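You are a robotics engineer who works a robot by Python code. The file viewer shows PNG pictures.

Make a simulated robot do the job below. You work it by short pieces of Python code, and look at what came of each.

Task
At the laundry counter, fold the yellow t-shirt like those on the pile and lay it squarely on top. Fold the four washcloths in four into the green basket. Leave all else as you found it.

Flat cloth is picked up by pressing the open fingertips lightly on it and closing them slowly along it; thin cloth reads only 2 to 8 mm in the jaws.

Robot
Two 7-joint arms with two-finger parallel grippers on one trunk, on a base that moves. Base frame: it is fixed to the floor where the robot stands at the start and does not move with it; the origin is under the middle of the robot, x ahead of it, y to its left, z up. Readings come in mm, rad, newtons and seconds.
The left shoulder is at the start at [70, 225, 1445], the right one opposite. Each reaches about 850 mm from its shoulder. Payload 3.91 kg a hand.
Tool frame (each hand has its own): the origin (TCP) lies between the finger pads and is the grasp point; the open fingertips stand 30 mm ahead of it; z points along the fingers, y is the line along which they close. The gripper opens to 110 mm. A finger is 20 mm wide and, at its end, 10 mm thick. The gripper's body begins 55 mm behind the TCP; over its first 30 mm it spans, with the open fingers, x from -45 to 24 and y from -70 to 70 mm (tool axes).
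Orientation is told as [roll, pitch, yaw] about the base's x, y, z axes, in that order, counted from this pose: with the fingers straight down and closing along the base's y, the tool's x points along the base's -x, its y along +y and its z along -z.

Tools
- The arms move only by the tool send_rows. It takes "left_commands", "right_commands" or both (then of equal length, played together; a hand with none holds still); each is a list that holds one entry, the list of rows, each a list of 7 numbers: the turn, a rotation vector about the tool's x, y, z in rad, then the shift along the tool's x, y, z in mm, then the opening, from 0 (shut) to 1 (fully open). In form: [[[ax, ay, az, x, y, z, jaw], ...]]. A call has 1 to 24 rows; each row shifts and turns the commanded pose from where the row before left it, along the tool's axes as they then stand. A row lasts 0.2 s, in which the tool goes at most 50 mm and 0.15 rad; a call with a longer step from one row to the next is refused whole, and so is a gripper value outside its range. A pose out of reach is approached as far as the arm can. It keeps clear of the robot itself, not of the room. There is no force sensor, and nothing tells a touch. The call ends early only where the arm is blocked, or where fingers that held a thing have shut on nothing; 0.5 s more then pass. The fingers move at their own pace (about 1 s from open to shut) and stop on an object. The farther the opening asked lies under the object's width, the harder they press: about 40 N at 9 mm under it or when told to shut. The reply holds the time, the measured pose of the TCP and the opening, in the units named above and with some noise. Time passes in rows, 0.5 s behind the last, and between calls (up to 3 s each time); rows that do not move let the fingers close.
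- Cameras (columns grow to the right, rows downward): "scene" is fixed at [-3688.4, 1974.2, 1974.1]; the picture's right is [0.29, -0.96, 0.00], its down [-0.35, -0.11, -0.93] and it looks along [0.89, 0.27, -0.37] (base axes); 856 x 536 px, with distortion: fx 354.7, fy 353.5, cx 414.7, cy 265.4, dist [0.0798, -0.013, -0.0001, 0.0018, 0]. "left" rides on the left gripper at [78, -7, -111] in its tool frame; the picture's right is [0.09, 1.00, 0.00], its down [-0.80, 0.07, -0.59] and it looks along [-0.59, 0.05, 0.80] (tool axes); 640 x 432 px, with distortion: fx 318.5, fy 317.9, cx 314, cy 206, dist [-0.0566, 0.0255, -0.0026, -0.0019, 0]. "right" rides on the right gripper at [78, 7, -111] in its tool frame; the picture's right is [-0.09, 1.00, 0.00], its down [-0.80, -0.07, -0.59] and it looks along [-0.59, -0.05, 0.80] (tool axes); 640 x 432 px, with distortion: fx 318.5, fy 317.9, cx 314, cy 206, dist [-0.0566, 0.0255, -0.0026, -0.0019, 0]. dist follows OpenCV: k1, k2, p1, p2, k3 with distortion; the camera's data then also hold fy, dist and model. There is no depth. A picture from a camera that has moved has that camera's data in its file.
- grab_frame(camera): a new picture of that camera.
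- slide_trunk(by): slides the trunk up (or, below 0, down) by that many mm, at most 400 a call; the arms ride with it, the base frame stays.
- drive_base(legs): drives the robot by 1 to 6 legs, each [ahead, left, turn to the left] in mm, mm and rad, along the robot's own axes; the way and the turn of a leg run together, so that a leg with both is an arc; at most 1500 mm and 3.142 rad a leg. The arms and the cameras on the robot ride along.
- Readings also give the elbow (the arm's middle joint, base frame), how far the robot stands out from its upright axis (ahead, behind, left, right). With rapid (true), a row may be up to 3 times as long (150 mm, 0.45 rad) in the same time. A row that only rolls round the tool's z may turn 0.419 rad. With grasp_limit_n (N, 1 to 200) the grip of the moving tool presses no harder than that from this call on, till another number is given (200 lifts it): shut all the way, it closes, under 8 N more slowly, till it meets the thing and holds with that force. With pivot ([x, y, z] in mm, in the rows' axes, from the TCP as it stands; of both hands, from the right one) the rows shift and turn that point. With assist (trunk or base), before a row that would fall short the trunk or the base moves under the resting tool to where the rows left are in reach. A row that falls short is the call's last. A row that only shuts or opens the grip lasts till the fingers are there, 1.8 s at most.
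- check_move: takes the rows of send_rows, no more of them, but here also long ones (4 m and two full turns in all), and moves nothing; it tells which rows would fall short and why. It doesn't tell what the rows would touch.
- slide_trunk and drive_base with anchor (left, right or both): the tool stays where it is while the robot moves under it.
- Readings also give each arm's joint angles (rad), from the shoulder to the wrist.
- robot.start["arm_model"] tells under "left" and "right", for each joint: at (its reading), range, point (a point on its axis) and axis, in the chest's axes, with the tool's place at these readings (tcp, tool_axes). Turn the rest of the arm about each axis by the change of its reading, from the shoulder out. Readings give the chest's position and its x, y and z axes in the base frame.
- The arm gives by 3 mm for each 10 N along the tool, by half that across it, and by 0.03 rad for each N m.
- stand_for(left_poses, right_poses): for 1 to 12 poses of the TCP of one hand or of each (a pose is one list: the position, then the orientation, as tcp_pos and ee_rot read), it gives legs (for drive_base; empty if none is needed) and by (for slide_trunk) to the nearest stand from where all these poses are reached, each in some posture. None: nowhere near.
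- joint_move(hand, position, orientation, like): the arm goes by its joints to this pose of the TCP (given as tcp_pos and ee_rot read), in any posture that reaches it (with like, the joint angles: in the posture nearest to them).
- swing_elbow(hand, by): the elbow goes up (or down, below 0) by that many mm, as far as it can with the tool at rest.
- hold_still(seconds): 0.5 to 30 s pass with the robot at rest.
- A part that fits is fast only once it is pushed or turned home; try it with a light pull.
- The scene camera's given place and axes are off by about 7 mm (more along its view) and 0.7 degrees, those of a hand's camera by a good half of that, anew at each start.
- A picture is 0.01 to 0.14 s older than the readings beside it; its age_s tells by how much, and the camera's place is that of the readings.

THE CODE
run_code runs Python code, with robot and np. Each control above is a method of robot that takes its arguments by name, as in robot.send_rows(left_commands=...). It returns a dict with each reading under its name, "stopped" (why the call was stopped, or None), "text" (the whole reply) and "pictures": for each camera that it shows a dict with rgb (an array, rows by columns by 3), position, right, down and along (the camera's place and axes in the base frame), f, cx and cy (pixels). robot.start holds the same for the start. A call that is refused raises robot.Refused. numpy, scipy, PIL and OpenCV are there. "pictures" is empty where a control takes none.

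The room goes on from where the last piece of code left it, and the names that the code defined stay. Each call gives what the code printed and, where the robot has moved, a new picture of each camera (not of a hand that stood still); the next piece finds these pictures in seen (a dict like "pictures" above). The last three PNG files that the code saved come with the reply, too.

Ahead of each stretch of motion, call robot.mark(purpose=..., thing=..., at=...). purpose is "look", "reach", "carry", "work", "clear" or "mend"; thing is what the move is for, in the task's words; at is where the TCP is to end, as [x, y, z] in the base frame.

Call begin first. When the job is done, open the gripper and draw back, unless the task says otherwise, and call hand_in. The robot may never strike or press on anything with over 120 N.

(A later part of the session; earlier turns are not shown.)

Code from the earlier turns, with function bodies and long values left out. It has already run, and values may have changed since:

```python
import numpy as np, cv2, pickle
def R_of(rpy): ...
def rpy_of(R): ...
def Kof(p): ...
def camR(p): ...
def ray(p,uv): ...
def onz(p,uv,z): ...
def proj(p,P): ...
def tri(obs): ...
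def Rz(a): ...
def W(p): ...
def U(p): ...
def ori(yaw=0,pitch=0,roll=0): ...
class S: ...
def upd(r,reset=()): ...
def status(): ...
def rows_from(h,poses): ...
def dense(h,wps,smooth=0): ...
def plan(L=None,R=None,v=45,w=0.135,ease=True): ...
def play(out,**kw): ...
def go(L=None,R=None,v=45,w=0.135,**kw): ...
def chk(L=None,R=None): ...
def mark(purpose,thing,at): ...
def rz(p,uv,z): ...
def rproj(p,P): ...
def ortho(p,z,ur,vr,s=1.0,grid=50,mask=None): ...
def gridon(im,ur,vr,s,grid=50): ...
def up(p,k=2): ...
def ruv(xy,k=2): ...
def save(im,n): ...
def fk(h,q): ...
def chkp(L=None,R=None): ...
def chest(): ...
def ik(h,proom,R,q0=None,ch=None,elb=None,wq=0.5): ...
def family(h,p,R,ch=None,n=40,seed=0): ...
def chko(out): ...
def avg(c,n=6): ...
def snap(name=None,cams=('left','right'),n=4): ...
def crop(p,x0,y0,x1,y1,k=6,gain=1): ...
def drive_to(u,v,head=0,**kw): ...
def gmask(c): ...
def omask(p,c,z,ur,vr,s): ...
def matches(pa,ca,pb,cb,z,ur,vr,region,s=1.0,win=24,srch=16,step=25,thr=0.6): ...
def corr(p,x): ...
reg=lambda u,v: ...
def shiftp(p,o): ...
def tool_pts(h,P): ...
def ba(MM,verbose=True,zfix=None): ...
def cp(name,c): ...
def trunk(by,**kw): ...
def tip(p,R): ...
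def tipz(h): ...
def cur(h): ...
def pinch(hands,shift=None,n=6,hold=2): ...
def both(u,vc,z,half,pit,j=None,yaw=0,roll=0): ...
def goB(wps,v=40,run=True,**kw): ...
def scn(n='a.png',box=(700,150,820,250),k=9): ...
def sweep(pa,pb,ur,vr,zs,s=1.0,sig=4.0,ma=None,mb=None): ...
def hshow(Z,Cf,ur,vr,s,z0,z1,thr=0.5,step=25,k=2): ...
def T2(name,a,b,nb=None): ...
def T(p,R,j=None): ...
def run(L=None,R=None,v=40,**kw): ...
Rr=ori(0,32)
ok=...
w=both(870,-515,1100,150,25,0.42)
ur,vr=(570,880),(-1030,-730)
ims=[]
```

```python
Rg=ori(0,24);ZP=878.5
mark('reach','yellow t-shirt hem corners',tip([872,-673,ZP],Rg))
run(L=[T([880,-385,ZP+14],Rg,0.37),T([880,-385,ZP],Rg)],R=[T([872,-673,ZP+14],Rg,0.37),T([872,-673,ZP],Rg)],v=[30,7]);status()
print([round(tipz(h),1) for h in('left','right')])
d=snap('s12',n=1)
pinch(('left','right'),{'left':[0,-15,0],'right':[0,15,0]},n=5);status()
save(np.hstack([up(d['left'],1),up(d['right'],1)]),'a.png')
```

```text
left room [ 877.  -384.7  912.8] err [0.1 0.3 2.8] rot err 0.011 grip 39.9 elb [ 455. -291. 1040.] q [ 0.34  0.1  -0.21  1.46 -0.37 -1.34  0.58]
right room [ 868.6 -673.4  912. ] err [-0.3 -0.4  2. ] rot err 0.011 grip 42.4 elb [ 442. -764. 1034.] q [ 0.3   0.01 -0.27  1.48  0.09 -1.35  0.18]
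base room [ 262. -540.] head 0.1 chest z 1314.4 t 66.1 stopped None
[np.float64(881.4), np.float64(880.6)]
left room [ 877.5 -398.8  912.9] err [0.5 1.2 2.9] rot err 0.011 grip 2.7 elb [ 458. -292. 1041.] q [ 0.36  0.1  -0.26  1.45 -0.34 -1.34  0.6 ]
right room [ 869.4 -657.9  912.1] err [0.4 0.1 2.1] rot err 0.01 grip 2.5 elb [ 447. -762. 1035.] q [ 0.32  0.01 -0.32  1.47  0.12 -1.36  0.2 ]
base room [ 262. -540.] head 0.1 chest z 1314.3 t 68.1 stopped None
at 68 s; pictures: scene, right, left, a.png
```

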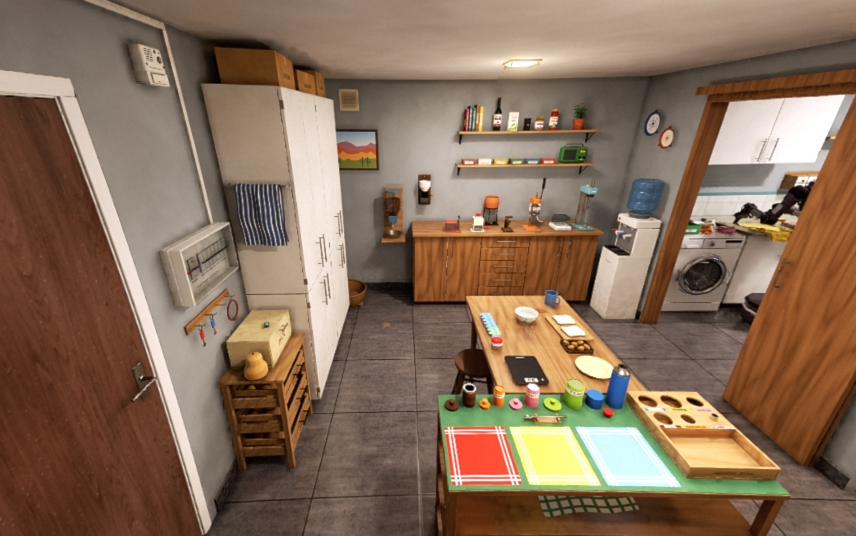

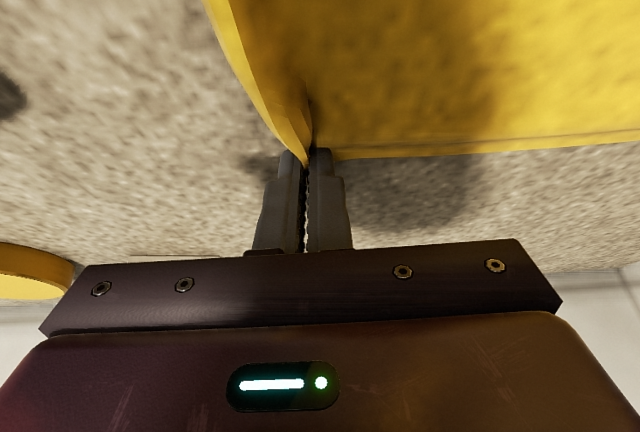

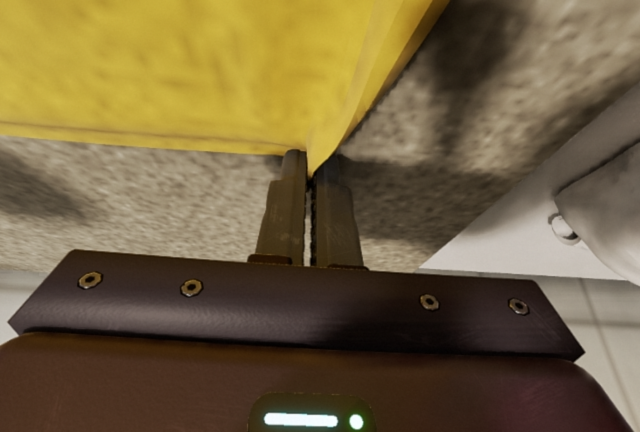

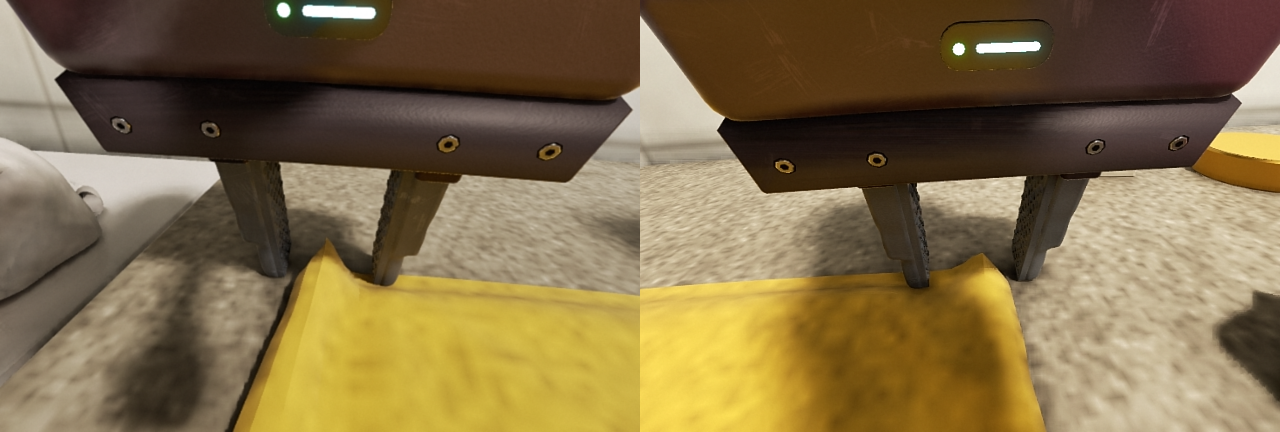

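```python
Rf=ori(0,30)
mark('work','yellow t-shirt',tip([990,-656,885],Rf))
run(L=[T([893,-398,892],Rg),T([985,-394,892],Rf),T([994,-394,885],Rf)],R=[T([886,-658,892],Rg),T([981,-655,892],Rf),T([990,-655,885],Rf)],v=[8,20,8]);status()
scn()
```

```text
left room [ 987.4 -393.6  916.5] err [-0.2  0.4  0.5] rot err 0.007 grip 2.7 elb [ 542. -299. 1097.] q [ 0.7   0.08 -0.33  0.96 -0.28 -1.07  0.57]
right room [ 983.9 -655.2  914.3] err [ 0.2 -0.2 -1.7] rot err 0.004 grip 2.4 elb [ 533. -739. 1090.] q [ 0.66 -0.07 -0.27  0.95  0.08 -1.09  0.2 ]
base room [ 262. -540.] head 0.1 chest z 1314.5 t 71.3 stopped None
at 72 s; pictures: scene, right, left, a.png
```

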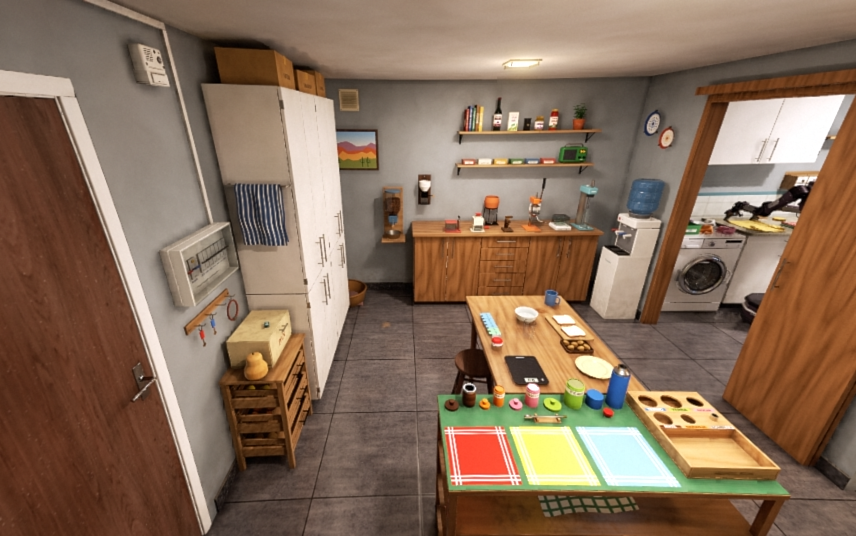

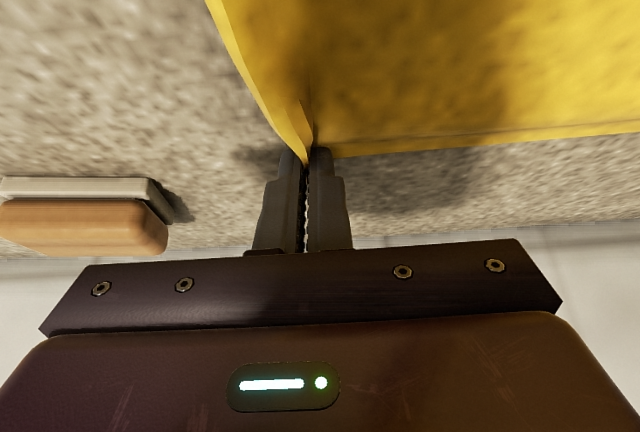

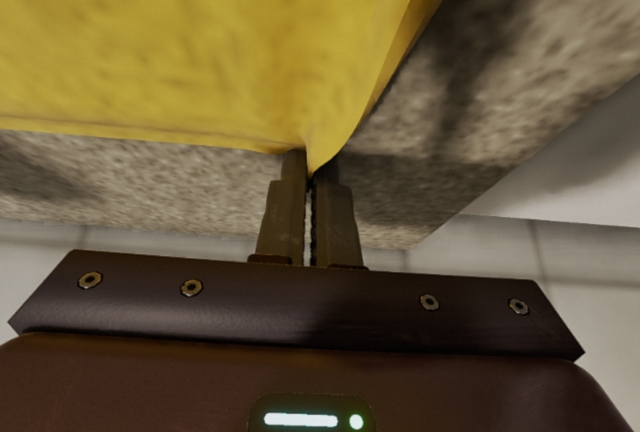

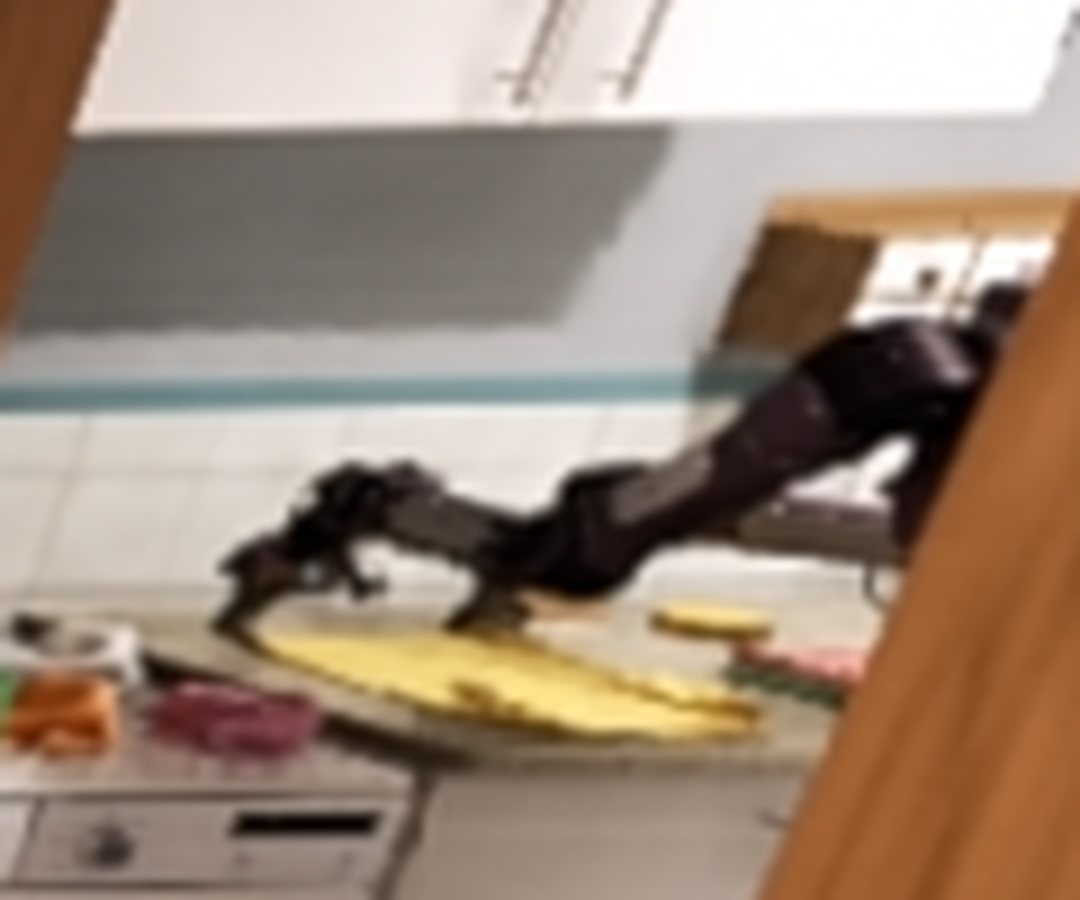

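```python
for (u,z,pit) in((690,980,15),(690,1000,20),(660,980,18),(640,990,22)):
    out=plan(L=[T([994,-380,886],Rf,0.35),T([985,-378,930],Rf,0.45),T([u,-510,z],ori(-10,pit),0.55)],v=[4,25,45]);print(u,z,pit,chko(out))
```

```text
690 980 15 every row is in reach
690 1000 20 every row is in reach
660 980 18 every row is in reach
640 990 22 every row is in reach
at 72 s; pictures: scene
```

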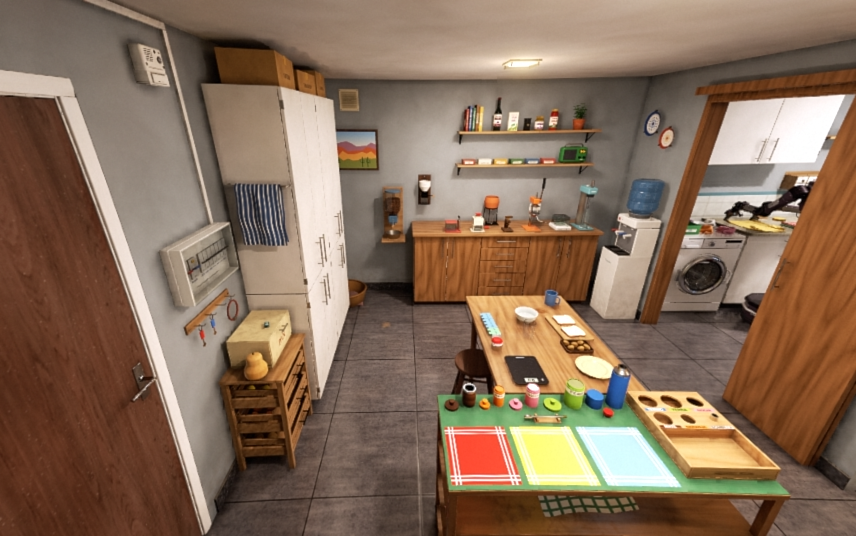

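```python
mark('reach','yellow t-shirt right sleeve',[660,-510,1010])
run(L=[T([994,-380,886],Rf,0.35),T([994,-380,887],Rf,0.35),T([985,-378,930],Rf,0.45),T([655,-510,985],ori(-5,14),0.55)],v=[4,4,25,45]);status()
d=snap('s13');save(up(d['left']),'a.png');save(ortho(cp('s13','left'),886,(530,950),(-780,-280),2),'b.png')
```

```text
left room [ 657.3 -509.7 1016.4] err [-0.2  0.6 -0.1] rot err 0.002 grip 60.5 elb [ 348. -351. 1016.] q [-0.02 -0.09 -0.48  2.15 -0.46 -1.98  0.79]
right room [ 984.5 -655.6  913.9] err [ 0.8 -0.6 -2.1] rot err 0.004 grip 2.4 elb [ 535. -738. 1092.] q [ 0.66 -0.08 -0.27  0.94  0.08 -1.09  0.2 ]
base room [ 262. -540.] head 0.1 chest z 1314.6 t 75.1 stopped None
at 76 s; pictures: scene, left, a.png, b.png
```

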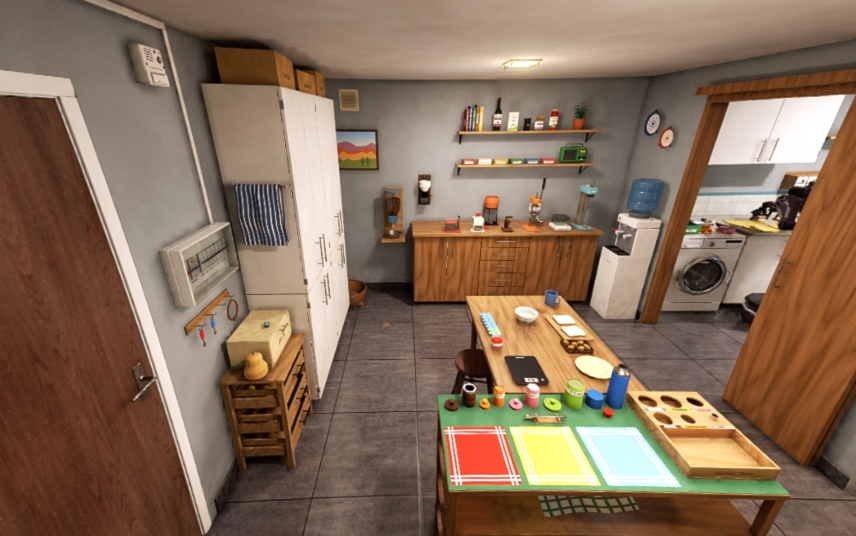

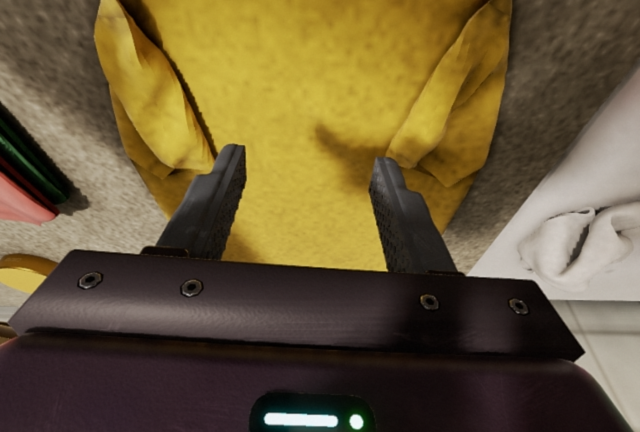

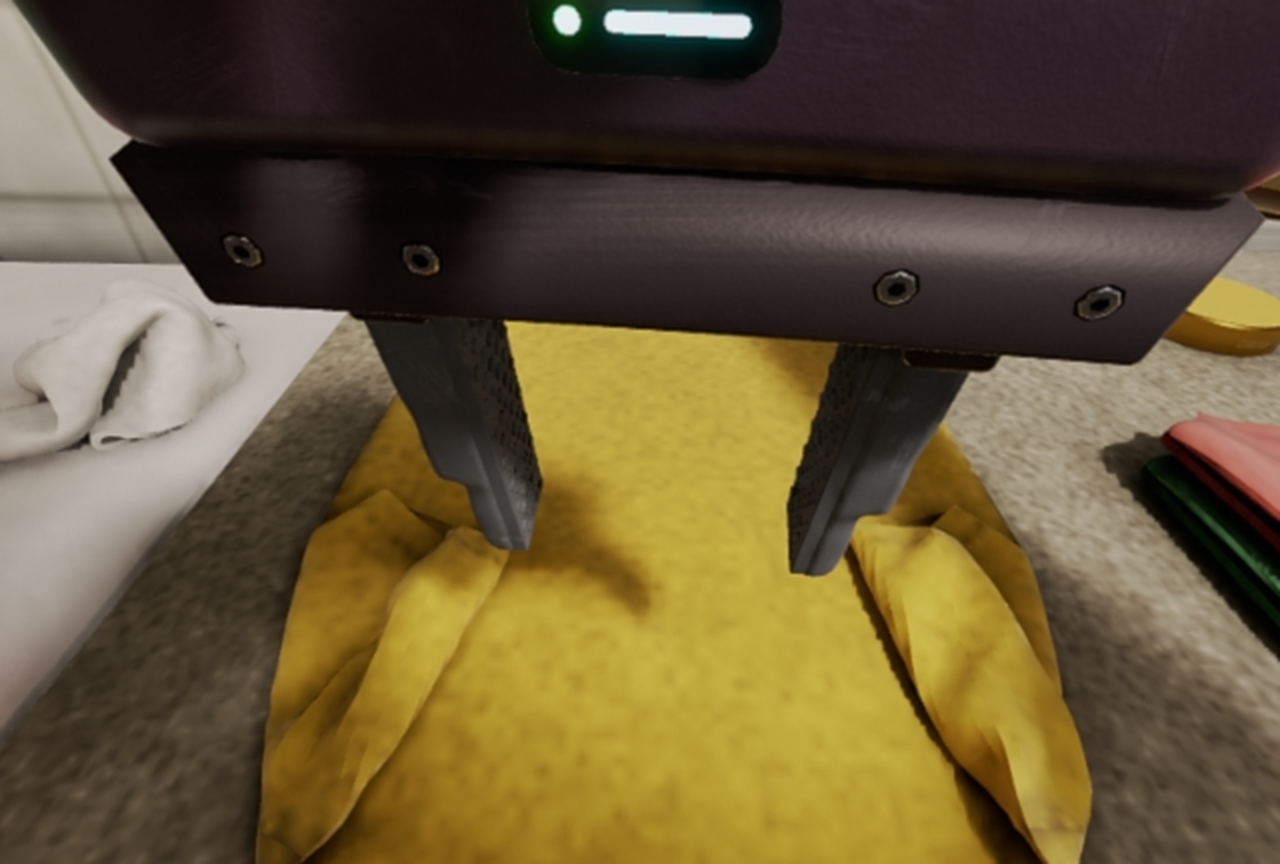

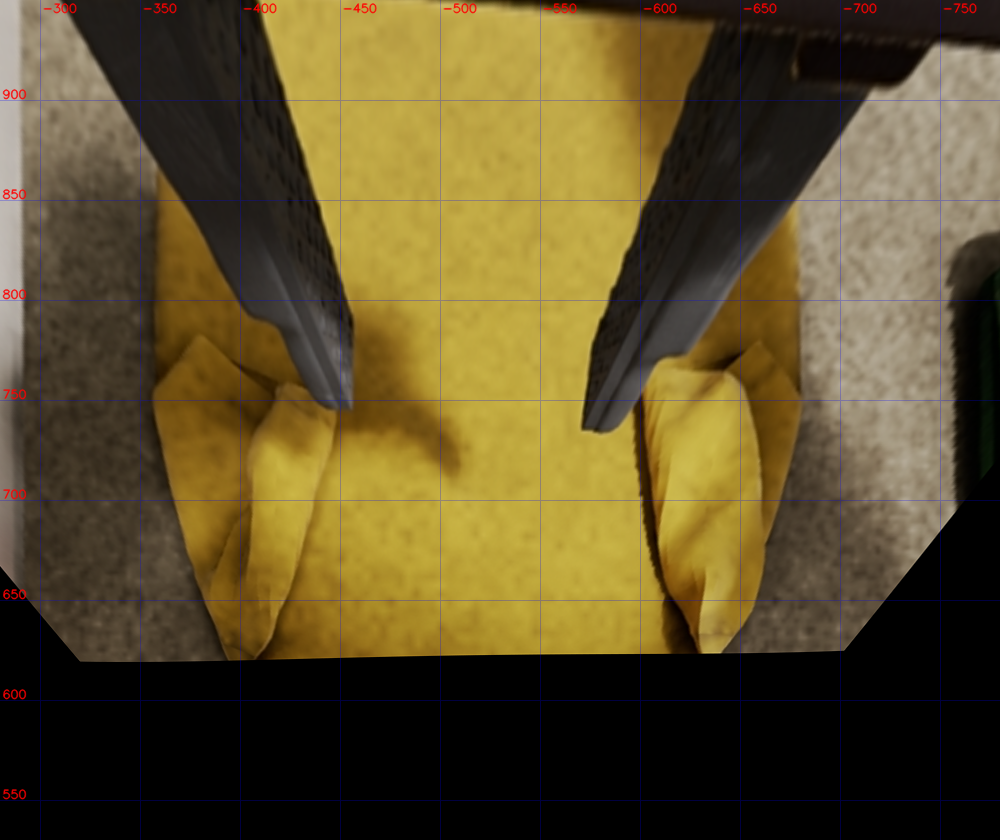

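```python
def C(p,R,j=None):
    "TCP so that the middle between the fingertips is at room point p"
    return (np.array(p,float)-U(R@np.array([0,0,30.])),R,j)
Rs=ori(-3,10,-15)
mark('reach','yellow t-shirt right sleeve',[745,-598,935])
run(L=[C([745,-598,925],Rs,0.33)],v=35);status()
d=snap('s14');save(up(d['left']),'a.png')
ur,vr=(660,800),(-700,-560)
Z,Cf=sweep(cp('s13','left'),cp('s14','left'),ur,vr,np.arange(876,925,1.0),s=1.5,sig=4)
save(np.hstack([hshow(Z,Cf,ur,vr,1.5,880,915,step=10,k=3,thr=0.45),ortho(cp('s14','left'),892,ur,vr,4.5,grid=10)]),'b.png')
```

```text
left hand would fall short: row 4 (row 4: the arm would meet the robot's body; short by 33.0 mm and 0.07 rad; another posture of the arm reaches the last pose; with assist the robot looks for a place from which the rows are in reach)
left room [ 657.3 -509.7 1016.4] err [-0.2  0.6 -0.1] rot err 0.002 grip 60.5 elb [ 348. -351. 1016.] q [-0.02 -0.09 -0.48  2.15 -0.46 -1.98  0.79]
right room [ 984.5 -655.6  913.9] err [ 0.8 -0.6 -2.1] rot err 0.004 grip 2.4 elb [ 535. -738. 1092.] q [ 0.66 -0.08 -0.27  0.94  0.08 -1.09  0.2 ]
base room [ 262. -540.] head 0.1 chest z 1314.6 t 75.1 stopped None
at 76 s; pictures: scene, a.png, b.png
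```

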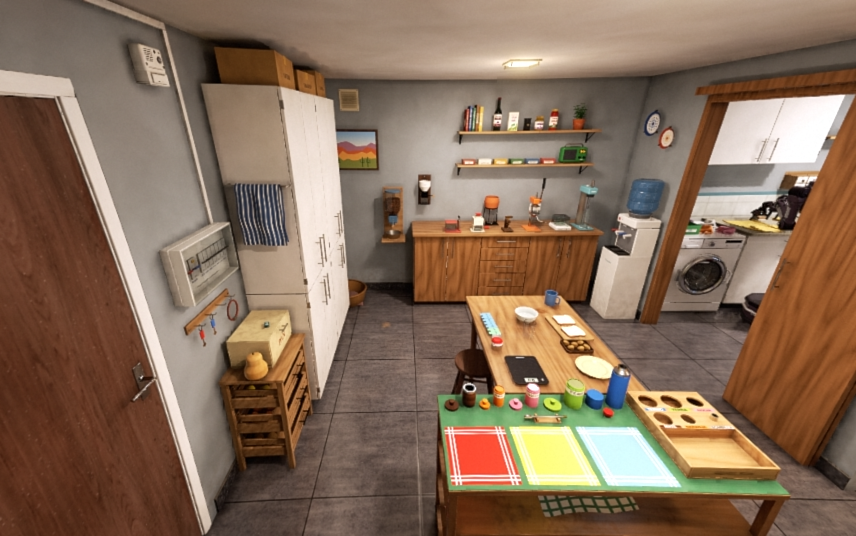

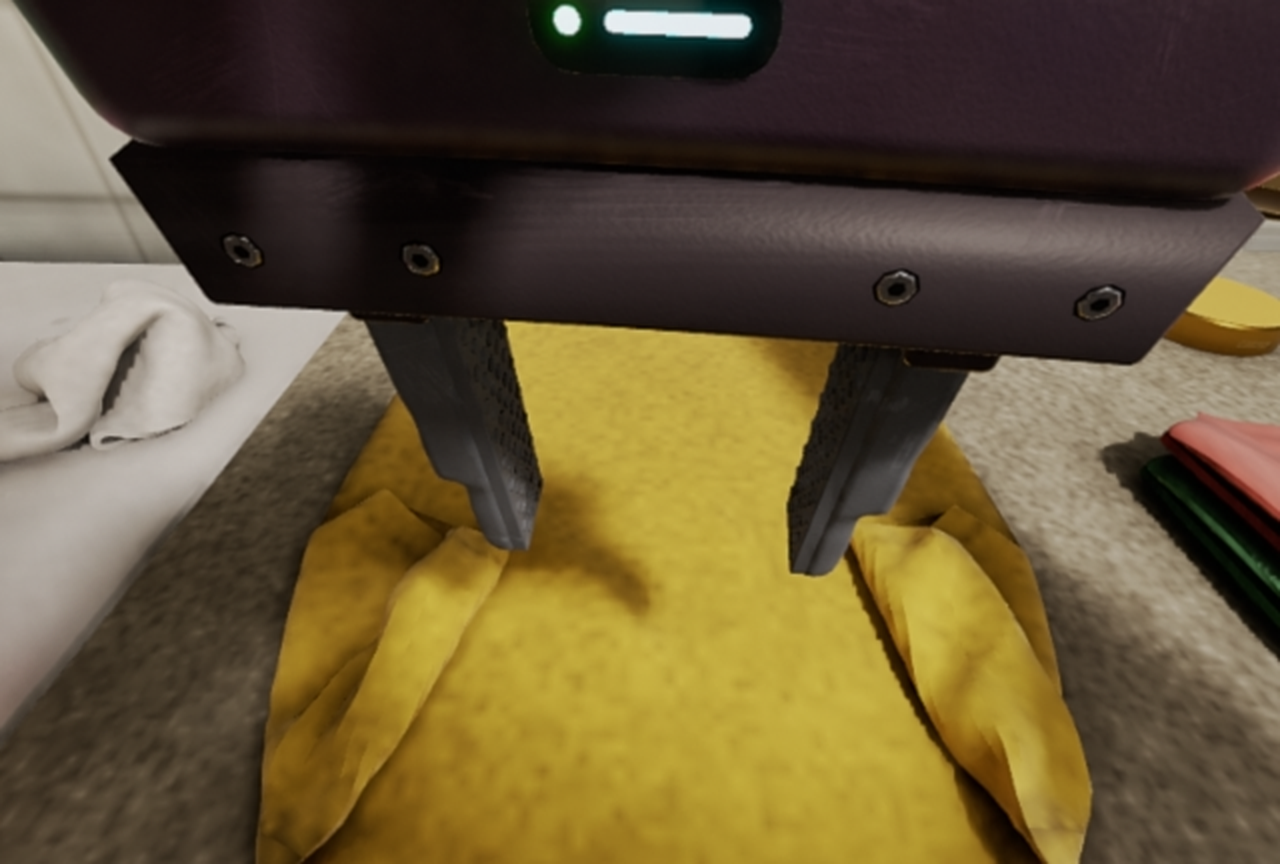

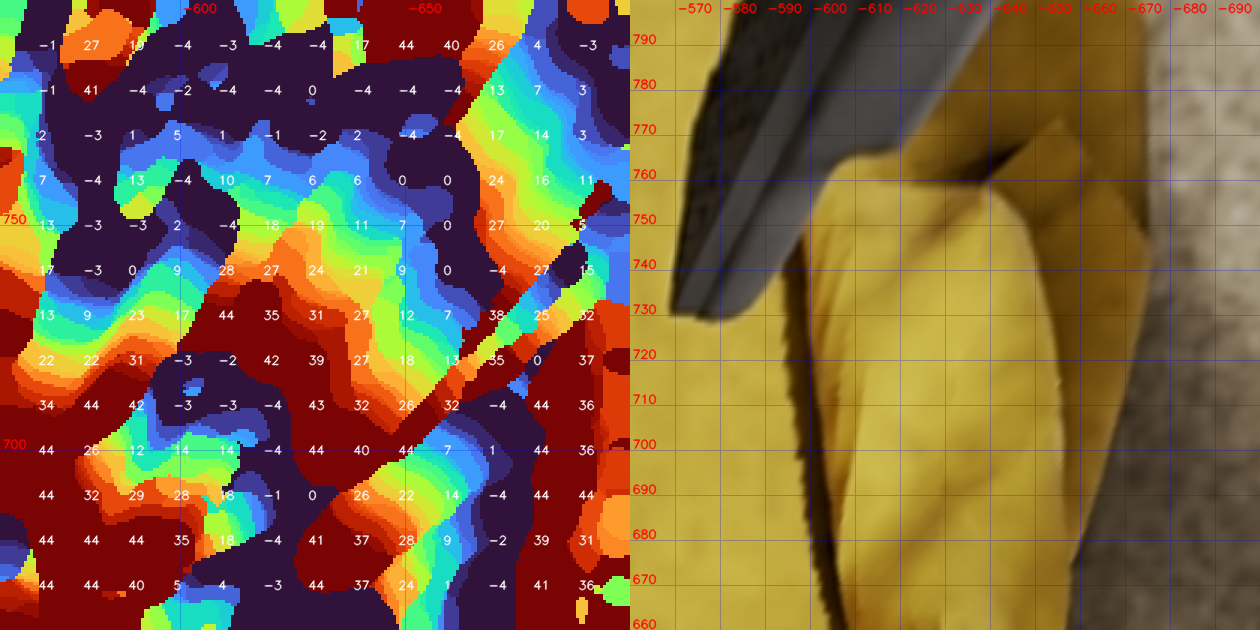

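```python
for yaw,pit,roll in((-3,10,-15),(-3,20,-15),(-3,10,-25),(-3,20,-25),(-15,20,-20),(-3,25,-30),(10,15,-25),(-25,20,-15)):
    Rs=ori(yaw,pit,roll)
    out=plan(L=[C([745,-598,925],Rs,0.33),C([748,-606,889],Rs,0.33)],v=25)
    q,e,el=ik('left',U(out['left'][-1][0]),Rs)
    print(yaw,pit,roll,q.round(2),el.round(0),chko(out)[:140])
```

```text
-3 10 -15 [ 0.15 -0.26 -0.34  1.57 -0.42 -1.55  0.7 ] [ 127.  141. -282.] left hand would fall short: row 5, 6 (row 5: the arm would meet the robot's body; short by 22.0 mm and 0.052 rad; another posture of the arm
-3 20 -15 [ 0.11 -0.09 -0.5   1.68 -0.37 -1.38  0.79] [ 116.  189. -294.] every row is in reach
-3 10 -25 [ 0.09 -0.4  -0.08  1.57 -0.66 -1.51  0.67] [ 111.  105. -272.] left hand would fall short: row 4, 5, 6 (row 4: the arm would meet the robot's body; short by 20.0 mm and 0.07 rad; another posture of the a
-3 20 -25 [-0.   -0.26 -0.24  1.69 -0.55 -1.31  0.63] [  85.  143. -288.] left hand would fall short: row 5, 6, 7, 8 (row 5: the arm would meet the robot's body; short by 21.0 mm and 0.07 rad; another posture of th
-15 20 -20 [ 0.06 -0.3  -0.2   1.63 -0.63 -1.4   0.5 ] [ 101.  133. -284.] left hand would fall short: row 4, 5, 6 (row 4: the arm would meet the robot's body; short by 11.0 mm and 0.035 rad; another posture of the 
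-3 25 -30 [-0.05 -0.26 -0.17  1.71 -0.66 -1.18  0.61] [  70.  143. -289.] left hand would fall short: row 4, 5, 6 (row 4: the arm would meet the robot's body; short by 21.0 mm and 0.087 rad; another posture of the 
10 15 -25 [ 0.01 -0.2  -0.36  1.7  -0.36 -1.34  0.82] [  89.  159. -292.] left hand would fall short: row 5, 6 (row 5: the arm would meet the robot's body; short by 20.0 mm and 0.07 rad; another posture of the arm 
-25 20 -15 [ 0.1  -0.29 -0.21  1.6  -0.68 -1.46  0.41] [ 114.  134. -282.] left hand would fall short: row 4, 5, 6 (row 4: the arm would meet the robot's body; short by 11.0 mm and 0.035 rad; another posture of the
at 76 s; pictures: scene
```

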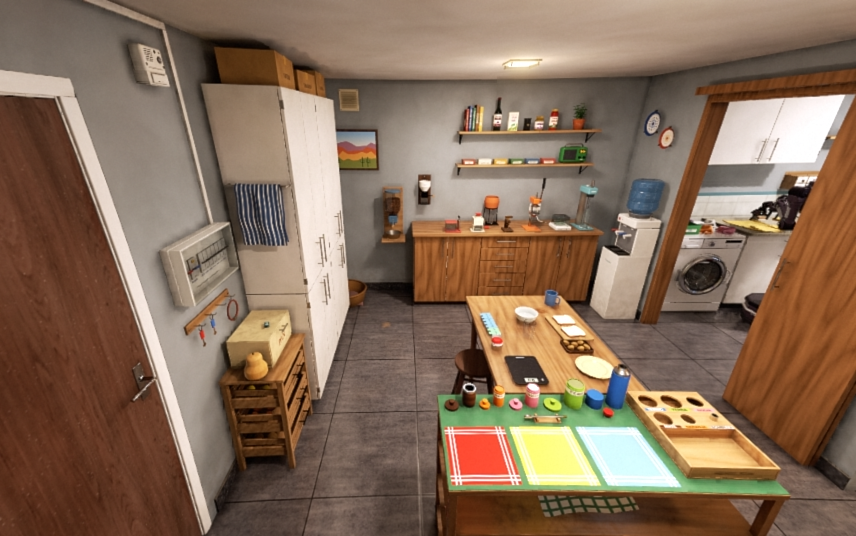

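```python
Rs=ori(0,21,-14)
Lw=[C([745,-598,925],Rs,0.33),C([748,-606,889],Rs,0.33),C([740,-585,935],ori(10,21,-20)),C([700,-520,945],ori(28,18,-25)),C([675,-462,895],ori(42,15,-25))]
Rw=[(None,None,None),(None,None,None),T([990,-648,908],ori(0,30,-4)),T([990,-612,922],ori(0,30,-12)),T([990,-578,892],ori(0,30,-20))]
print(chko(plan(Lw,Rw,v=35)))
mark('reach','yellow t-shirt right sleeve',[745,-598,935])
if run(L=[C([745,-598,925],Rs,0.33)],v=35):
  status()
  d=snap('s14');save(up(d['left']),'a.png')
  ur,vr=(660,800),(-700,-560)
  Z,Cf=sweep(cp('s13','left'),cp('s14','left'),ur,vr,np.arange(876,925,1.0),s=1.5,sig=4)
  save(np.hstack([hshow(Z,Cf,ur,vr,1.5,880,915,step=10,k=3,thr=0.45),ortho(cp('s14','left'),892,ur,vr,4.5,grid=10)]),'b.png')
```

```text
right hand would fall short: row 14 (row 14: the arm would meet the robot's body; short by 10.0 mm and 0.035 rad; the last pose is in reach with the trunk moved by -50.0 mm; with assist the robot looks for a place from which the rows are in reach)
left room [ 734.9 -590.8  952.7] err [ 0.3 -0.1  0.5] rot err 0.005 grip 36.5 elb [ 389. -344. 1020.] q [ 0.12 -0.06 -0.54  1.8  -0.39 -1.48  0.9 ]
right room [ 983.9 -655.9  914.4] err [ 0.2 -0.9 -1.6] rot err 0.004 grip 2.4 elb [ 534. -739. 1091.] q [ 0.66 -0.07 -0.27  0.94  0.08 -1.09  0.2 ]
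base room [ 262. -540.] head 0.1 chest z 1314.6 t 77.4 stopped None
at 77 s; pictures: scene, left, a.png, b.png
```

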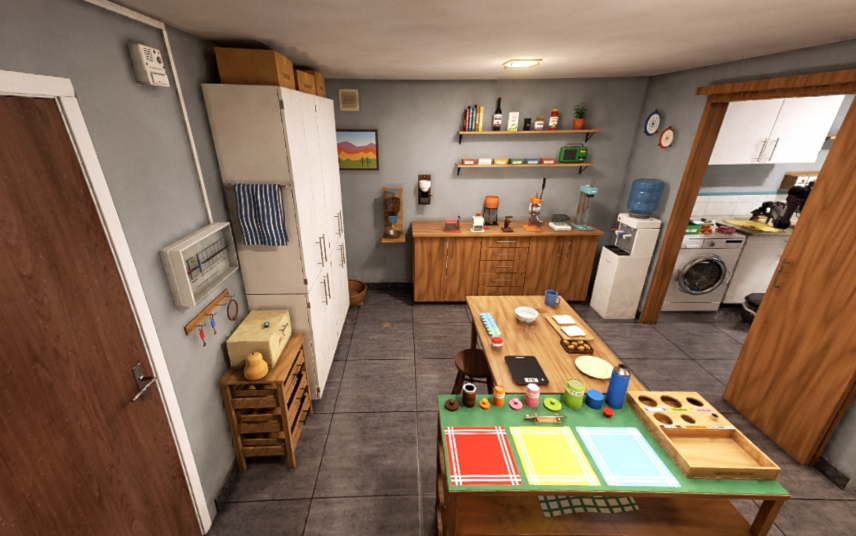

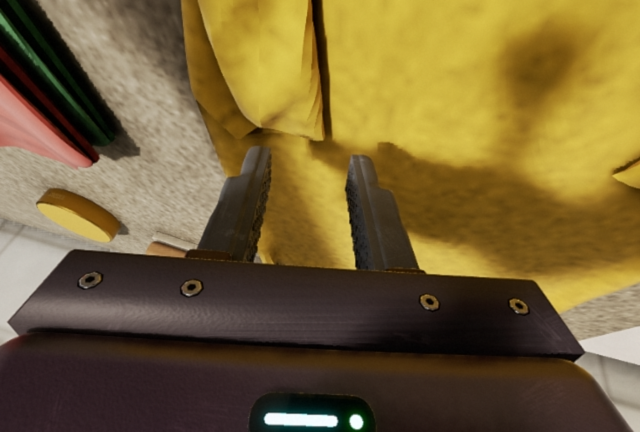

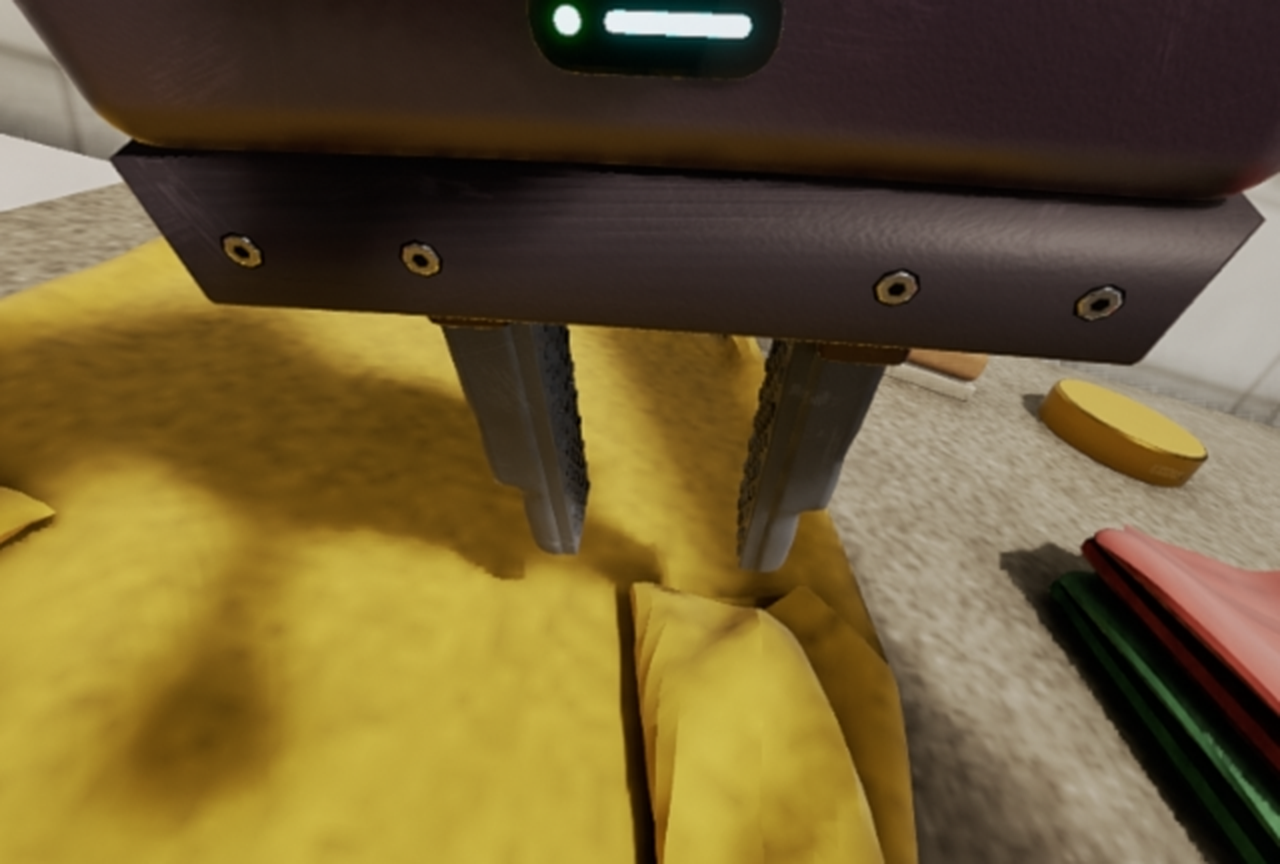

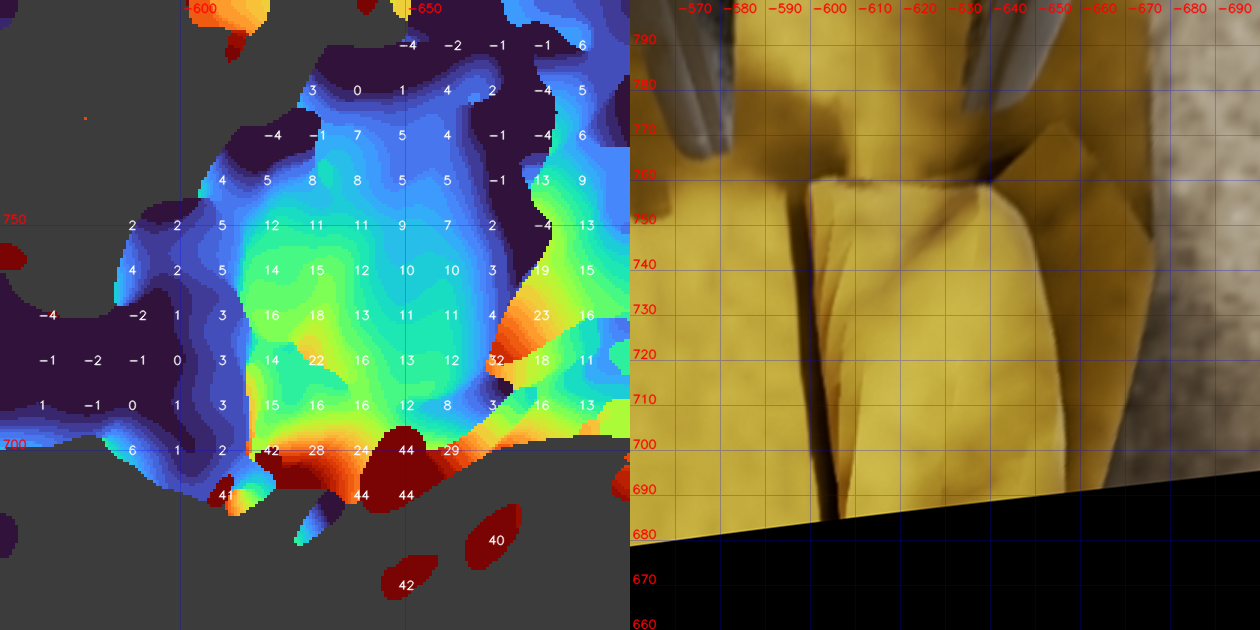

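```python
Rs=ori(0,22,-9)
mark('reach','yellow t-shirt right sleeve',[742,-608,916])
if run(L=[C([752,-610,900],Rs,0.33),C([752,-611,888],Rs,0.33)],v=[20,7]):
    status();d=snap('s15',cams=('left',),n=1);save(up(d['left']),'a.png')
    pinch(('left',),n=5);status()
```

```text
left room [ 741.4 -606.5  917.3] err [ 0.5 -0.2  1.8] rot err 0.006 grip 36.5 elb [ 423. -321. 1028.] q [ 0.25  0.03 -0.74  1.66 -0.28 -1.42  1.02]
right room [ 983.5 -655.7  914.4] err [-0.2 -0.7 -1.6] rot err 0.003 grip 2.4 elb [ 534. -739. 1091.] q [ 0.66 -0.07 -0.27  0.94  0.08 -1.09  0.2 ]
base room [ 262. -540.] head 0.1 chest z 1314.7 t 78.6 stopped None
left room [ 741.2 -606.2  917. ] err [0.3 0.1 1.5] rot err 0.005 grip 2.6 elb [ 422. -322. 1027.] q [ 0.24  0.02 -0.72  1.66 -0.29 -1.42  1.  ]
right room [ 983.7 -655.9  914.3] err [-0.  -0.9 -1.7] rot err 0.005 grip 2.4 elb [ 534. -739. 1091.] q [ 0.66 -0.07 -0.27  0.94  0.08 -1.09  0.2 ]
base room [ 262. -540.] head 0.1 chest z 1314.6 t 82.1 stopped None
at 82 s; pictures: scene, left, a.png
```

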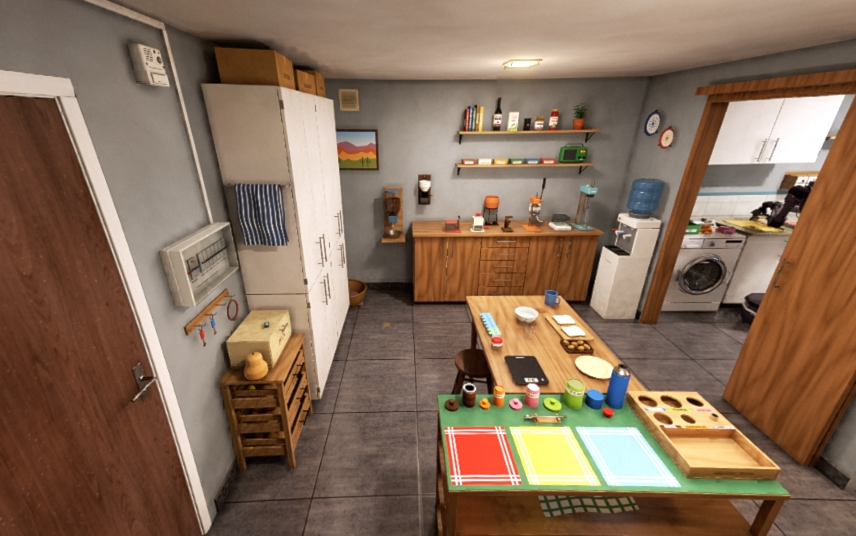

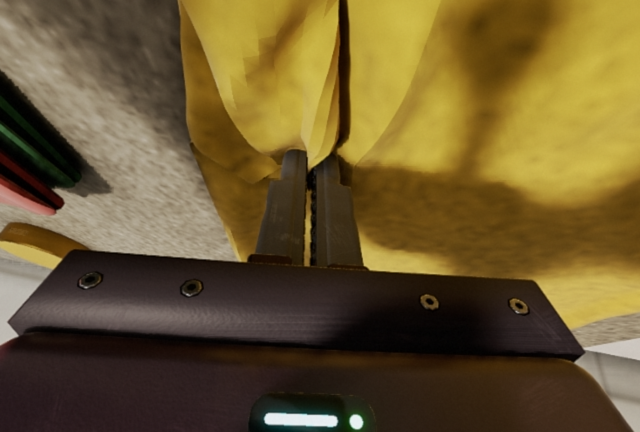

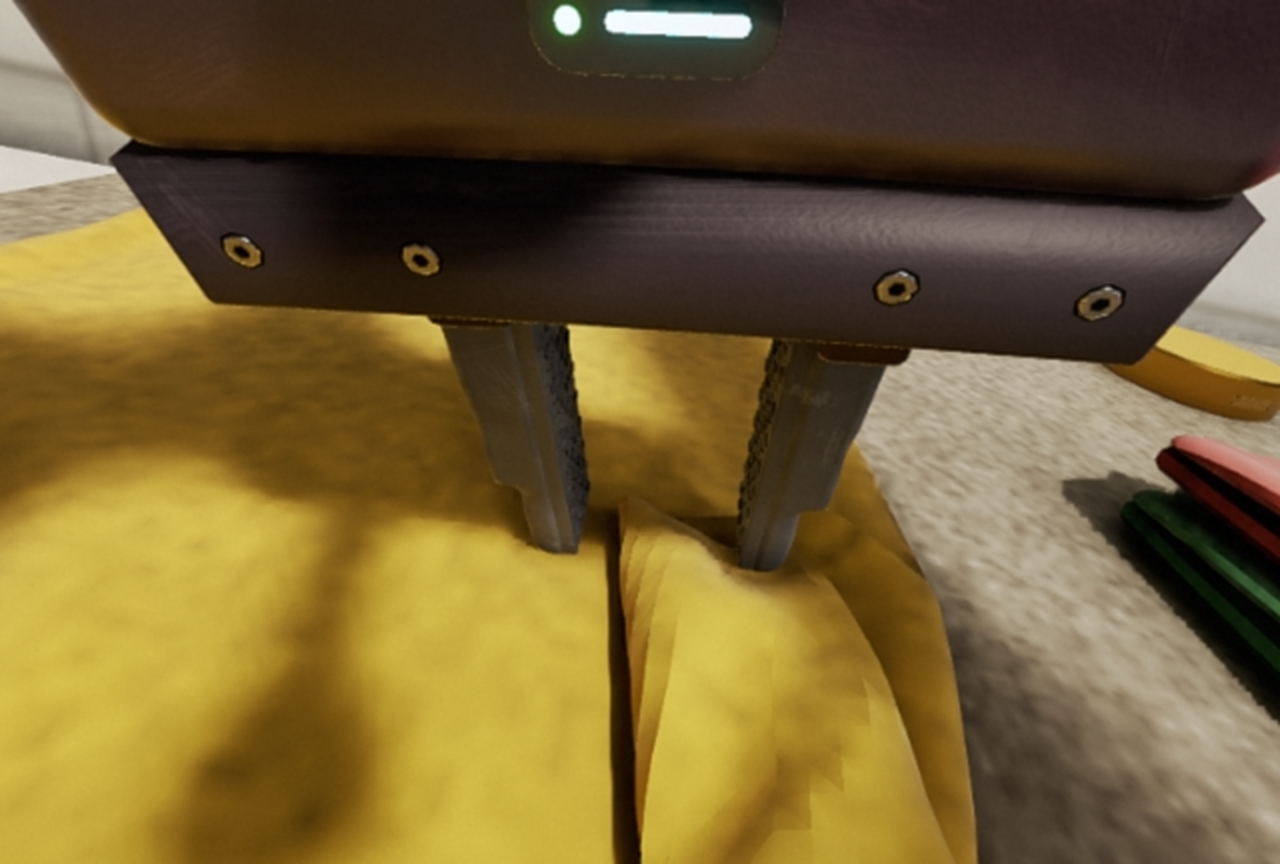

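```python
Lw=[C([750,-606,905],Rs),C([738,-575,935],ori(10,21,-16)),C([715,-535,950],ori(22,18,-20))]
Rw=[T([990,-654,890],Rf),T([990,-645,910],ori(0,30,-2)),T([990,-622,922],ori(0,30,-6))]
mark('work','yellow t-shirt right side',Lw[-1][0])
run(Lw,Rw,v=[10,18,18]);status()
d=snap('s16');save(up(d['left']),'a.png');scn('b.png')
```

```text
left room [ 703.4 -528.2  977. ] err [0.3 0.6 0.2] rot err 0.006 grip 2.6 elb [ 341. -311. 1014.] q [-0.04  0.05 -0.5   2.07 -0.23 -1.54  1.06]
right room [ 983.  -619.2  952.8] err [-0.8 -0.3 -0. ] rot err 0.002 grip 2.4 elb [ 550. -729. 1107.] q [ 0.74 -0.1  -0.46  0.94  0.23 -1.21  0.26]
base room [ 262. -540.] head 0.1 chest z 1314.6 t 84.9 stopped None
at 85 s; pictures: scene, right, left, a.png, b.png
```

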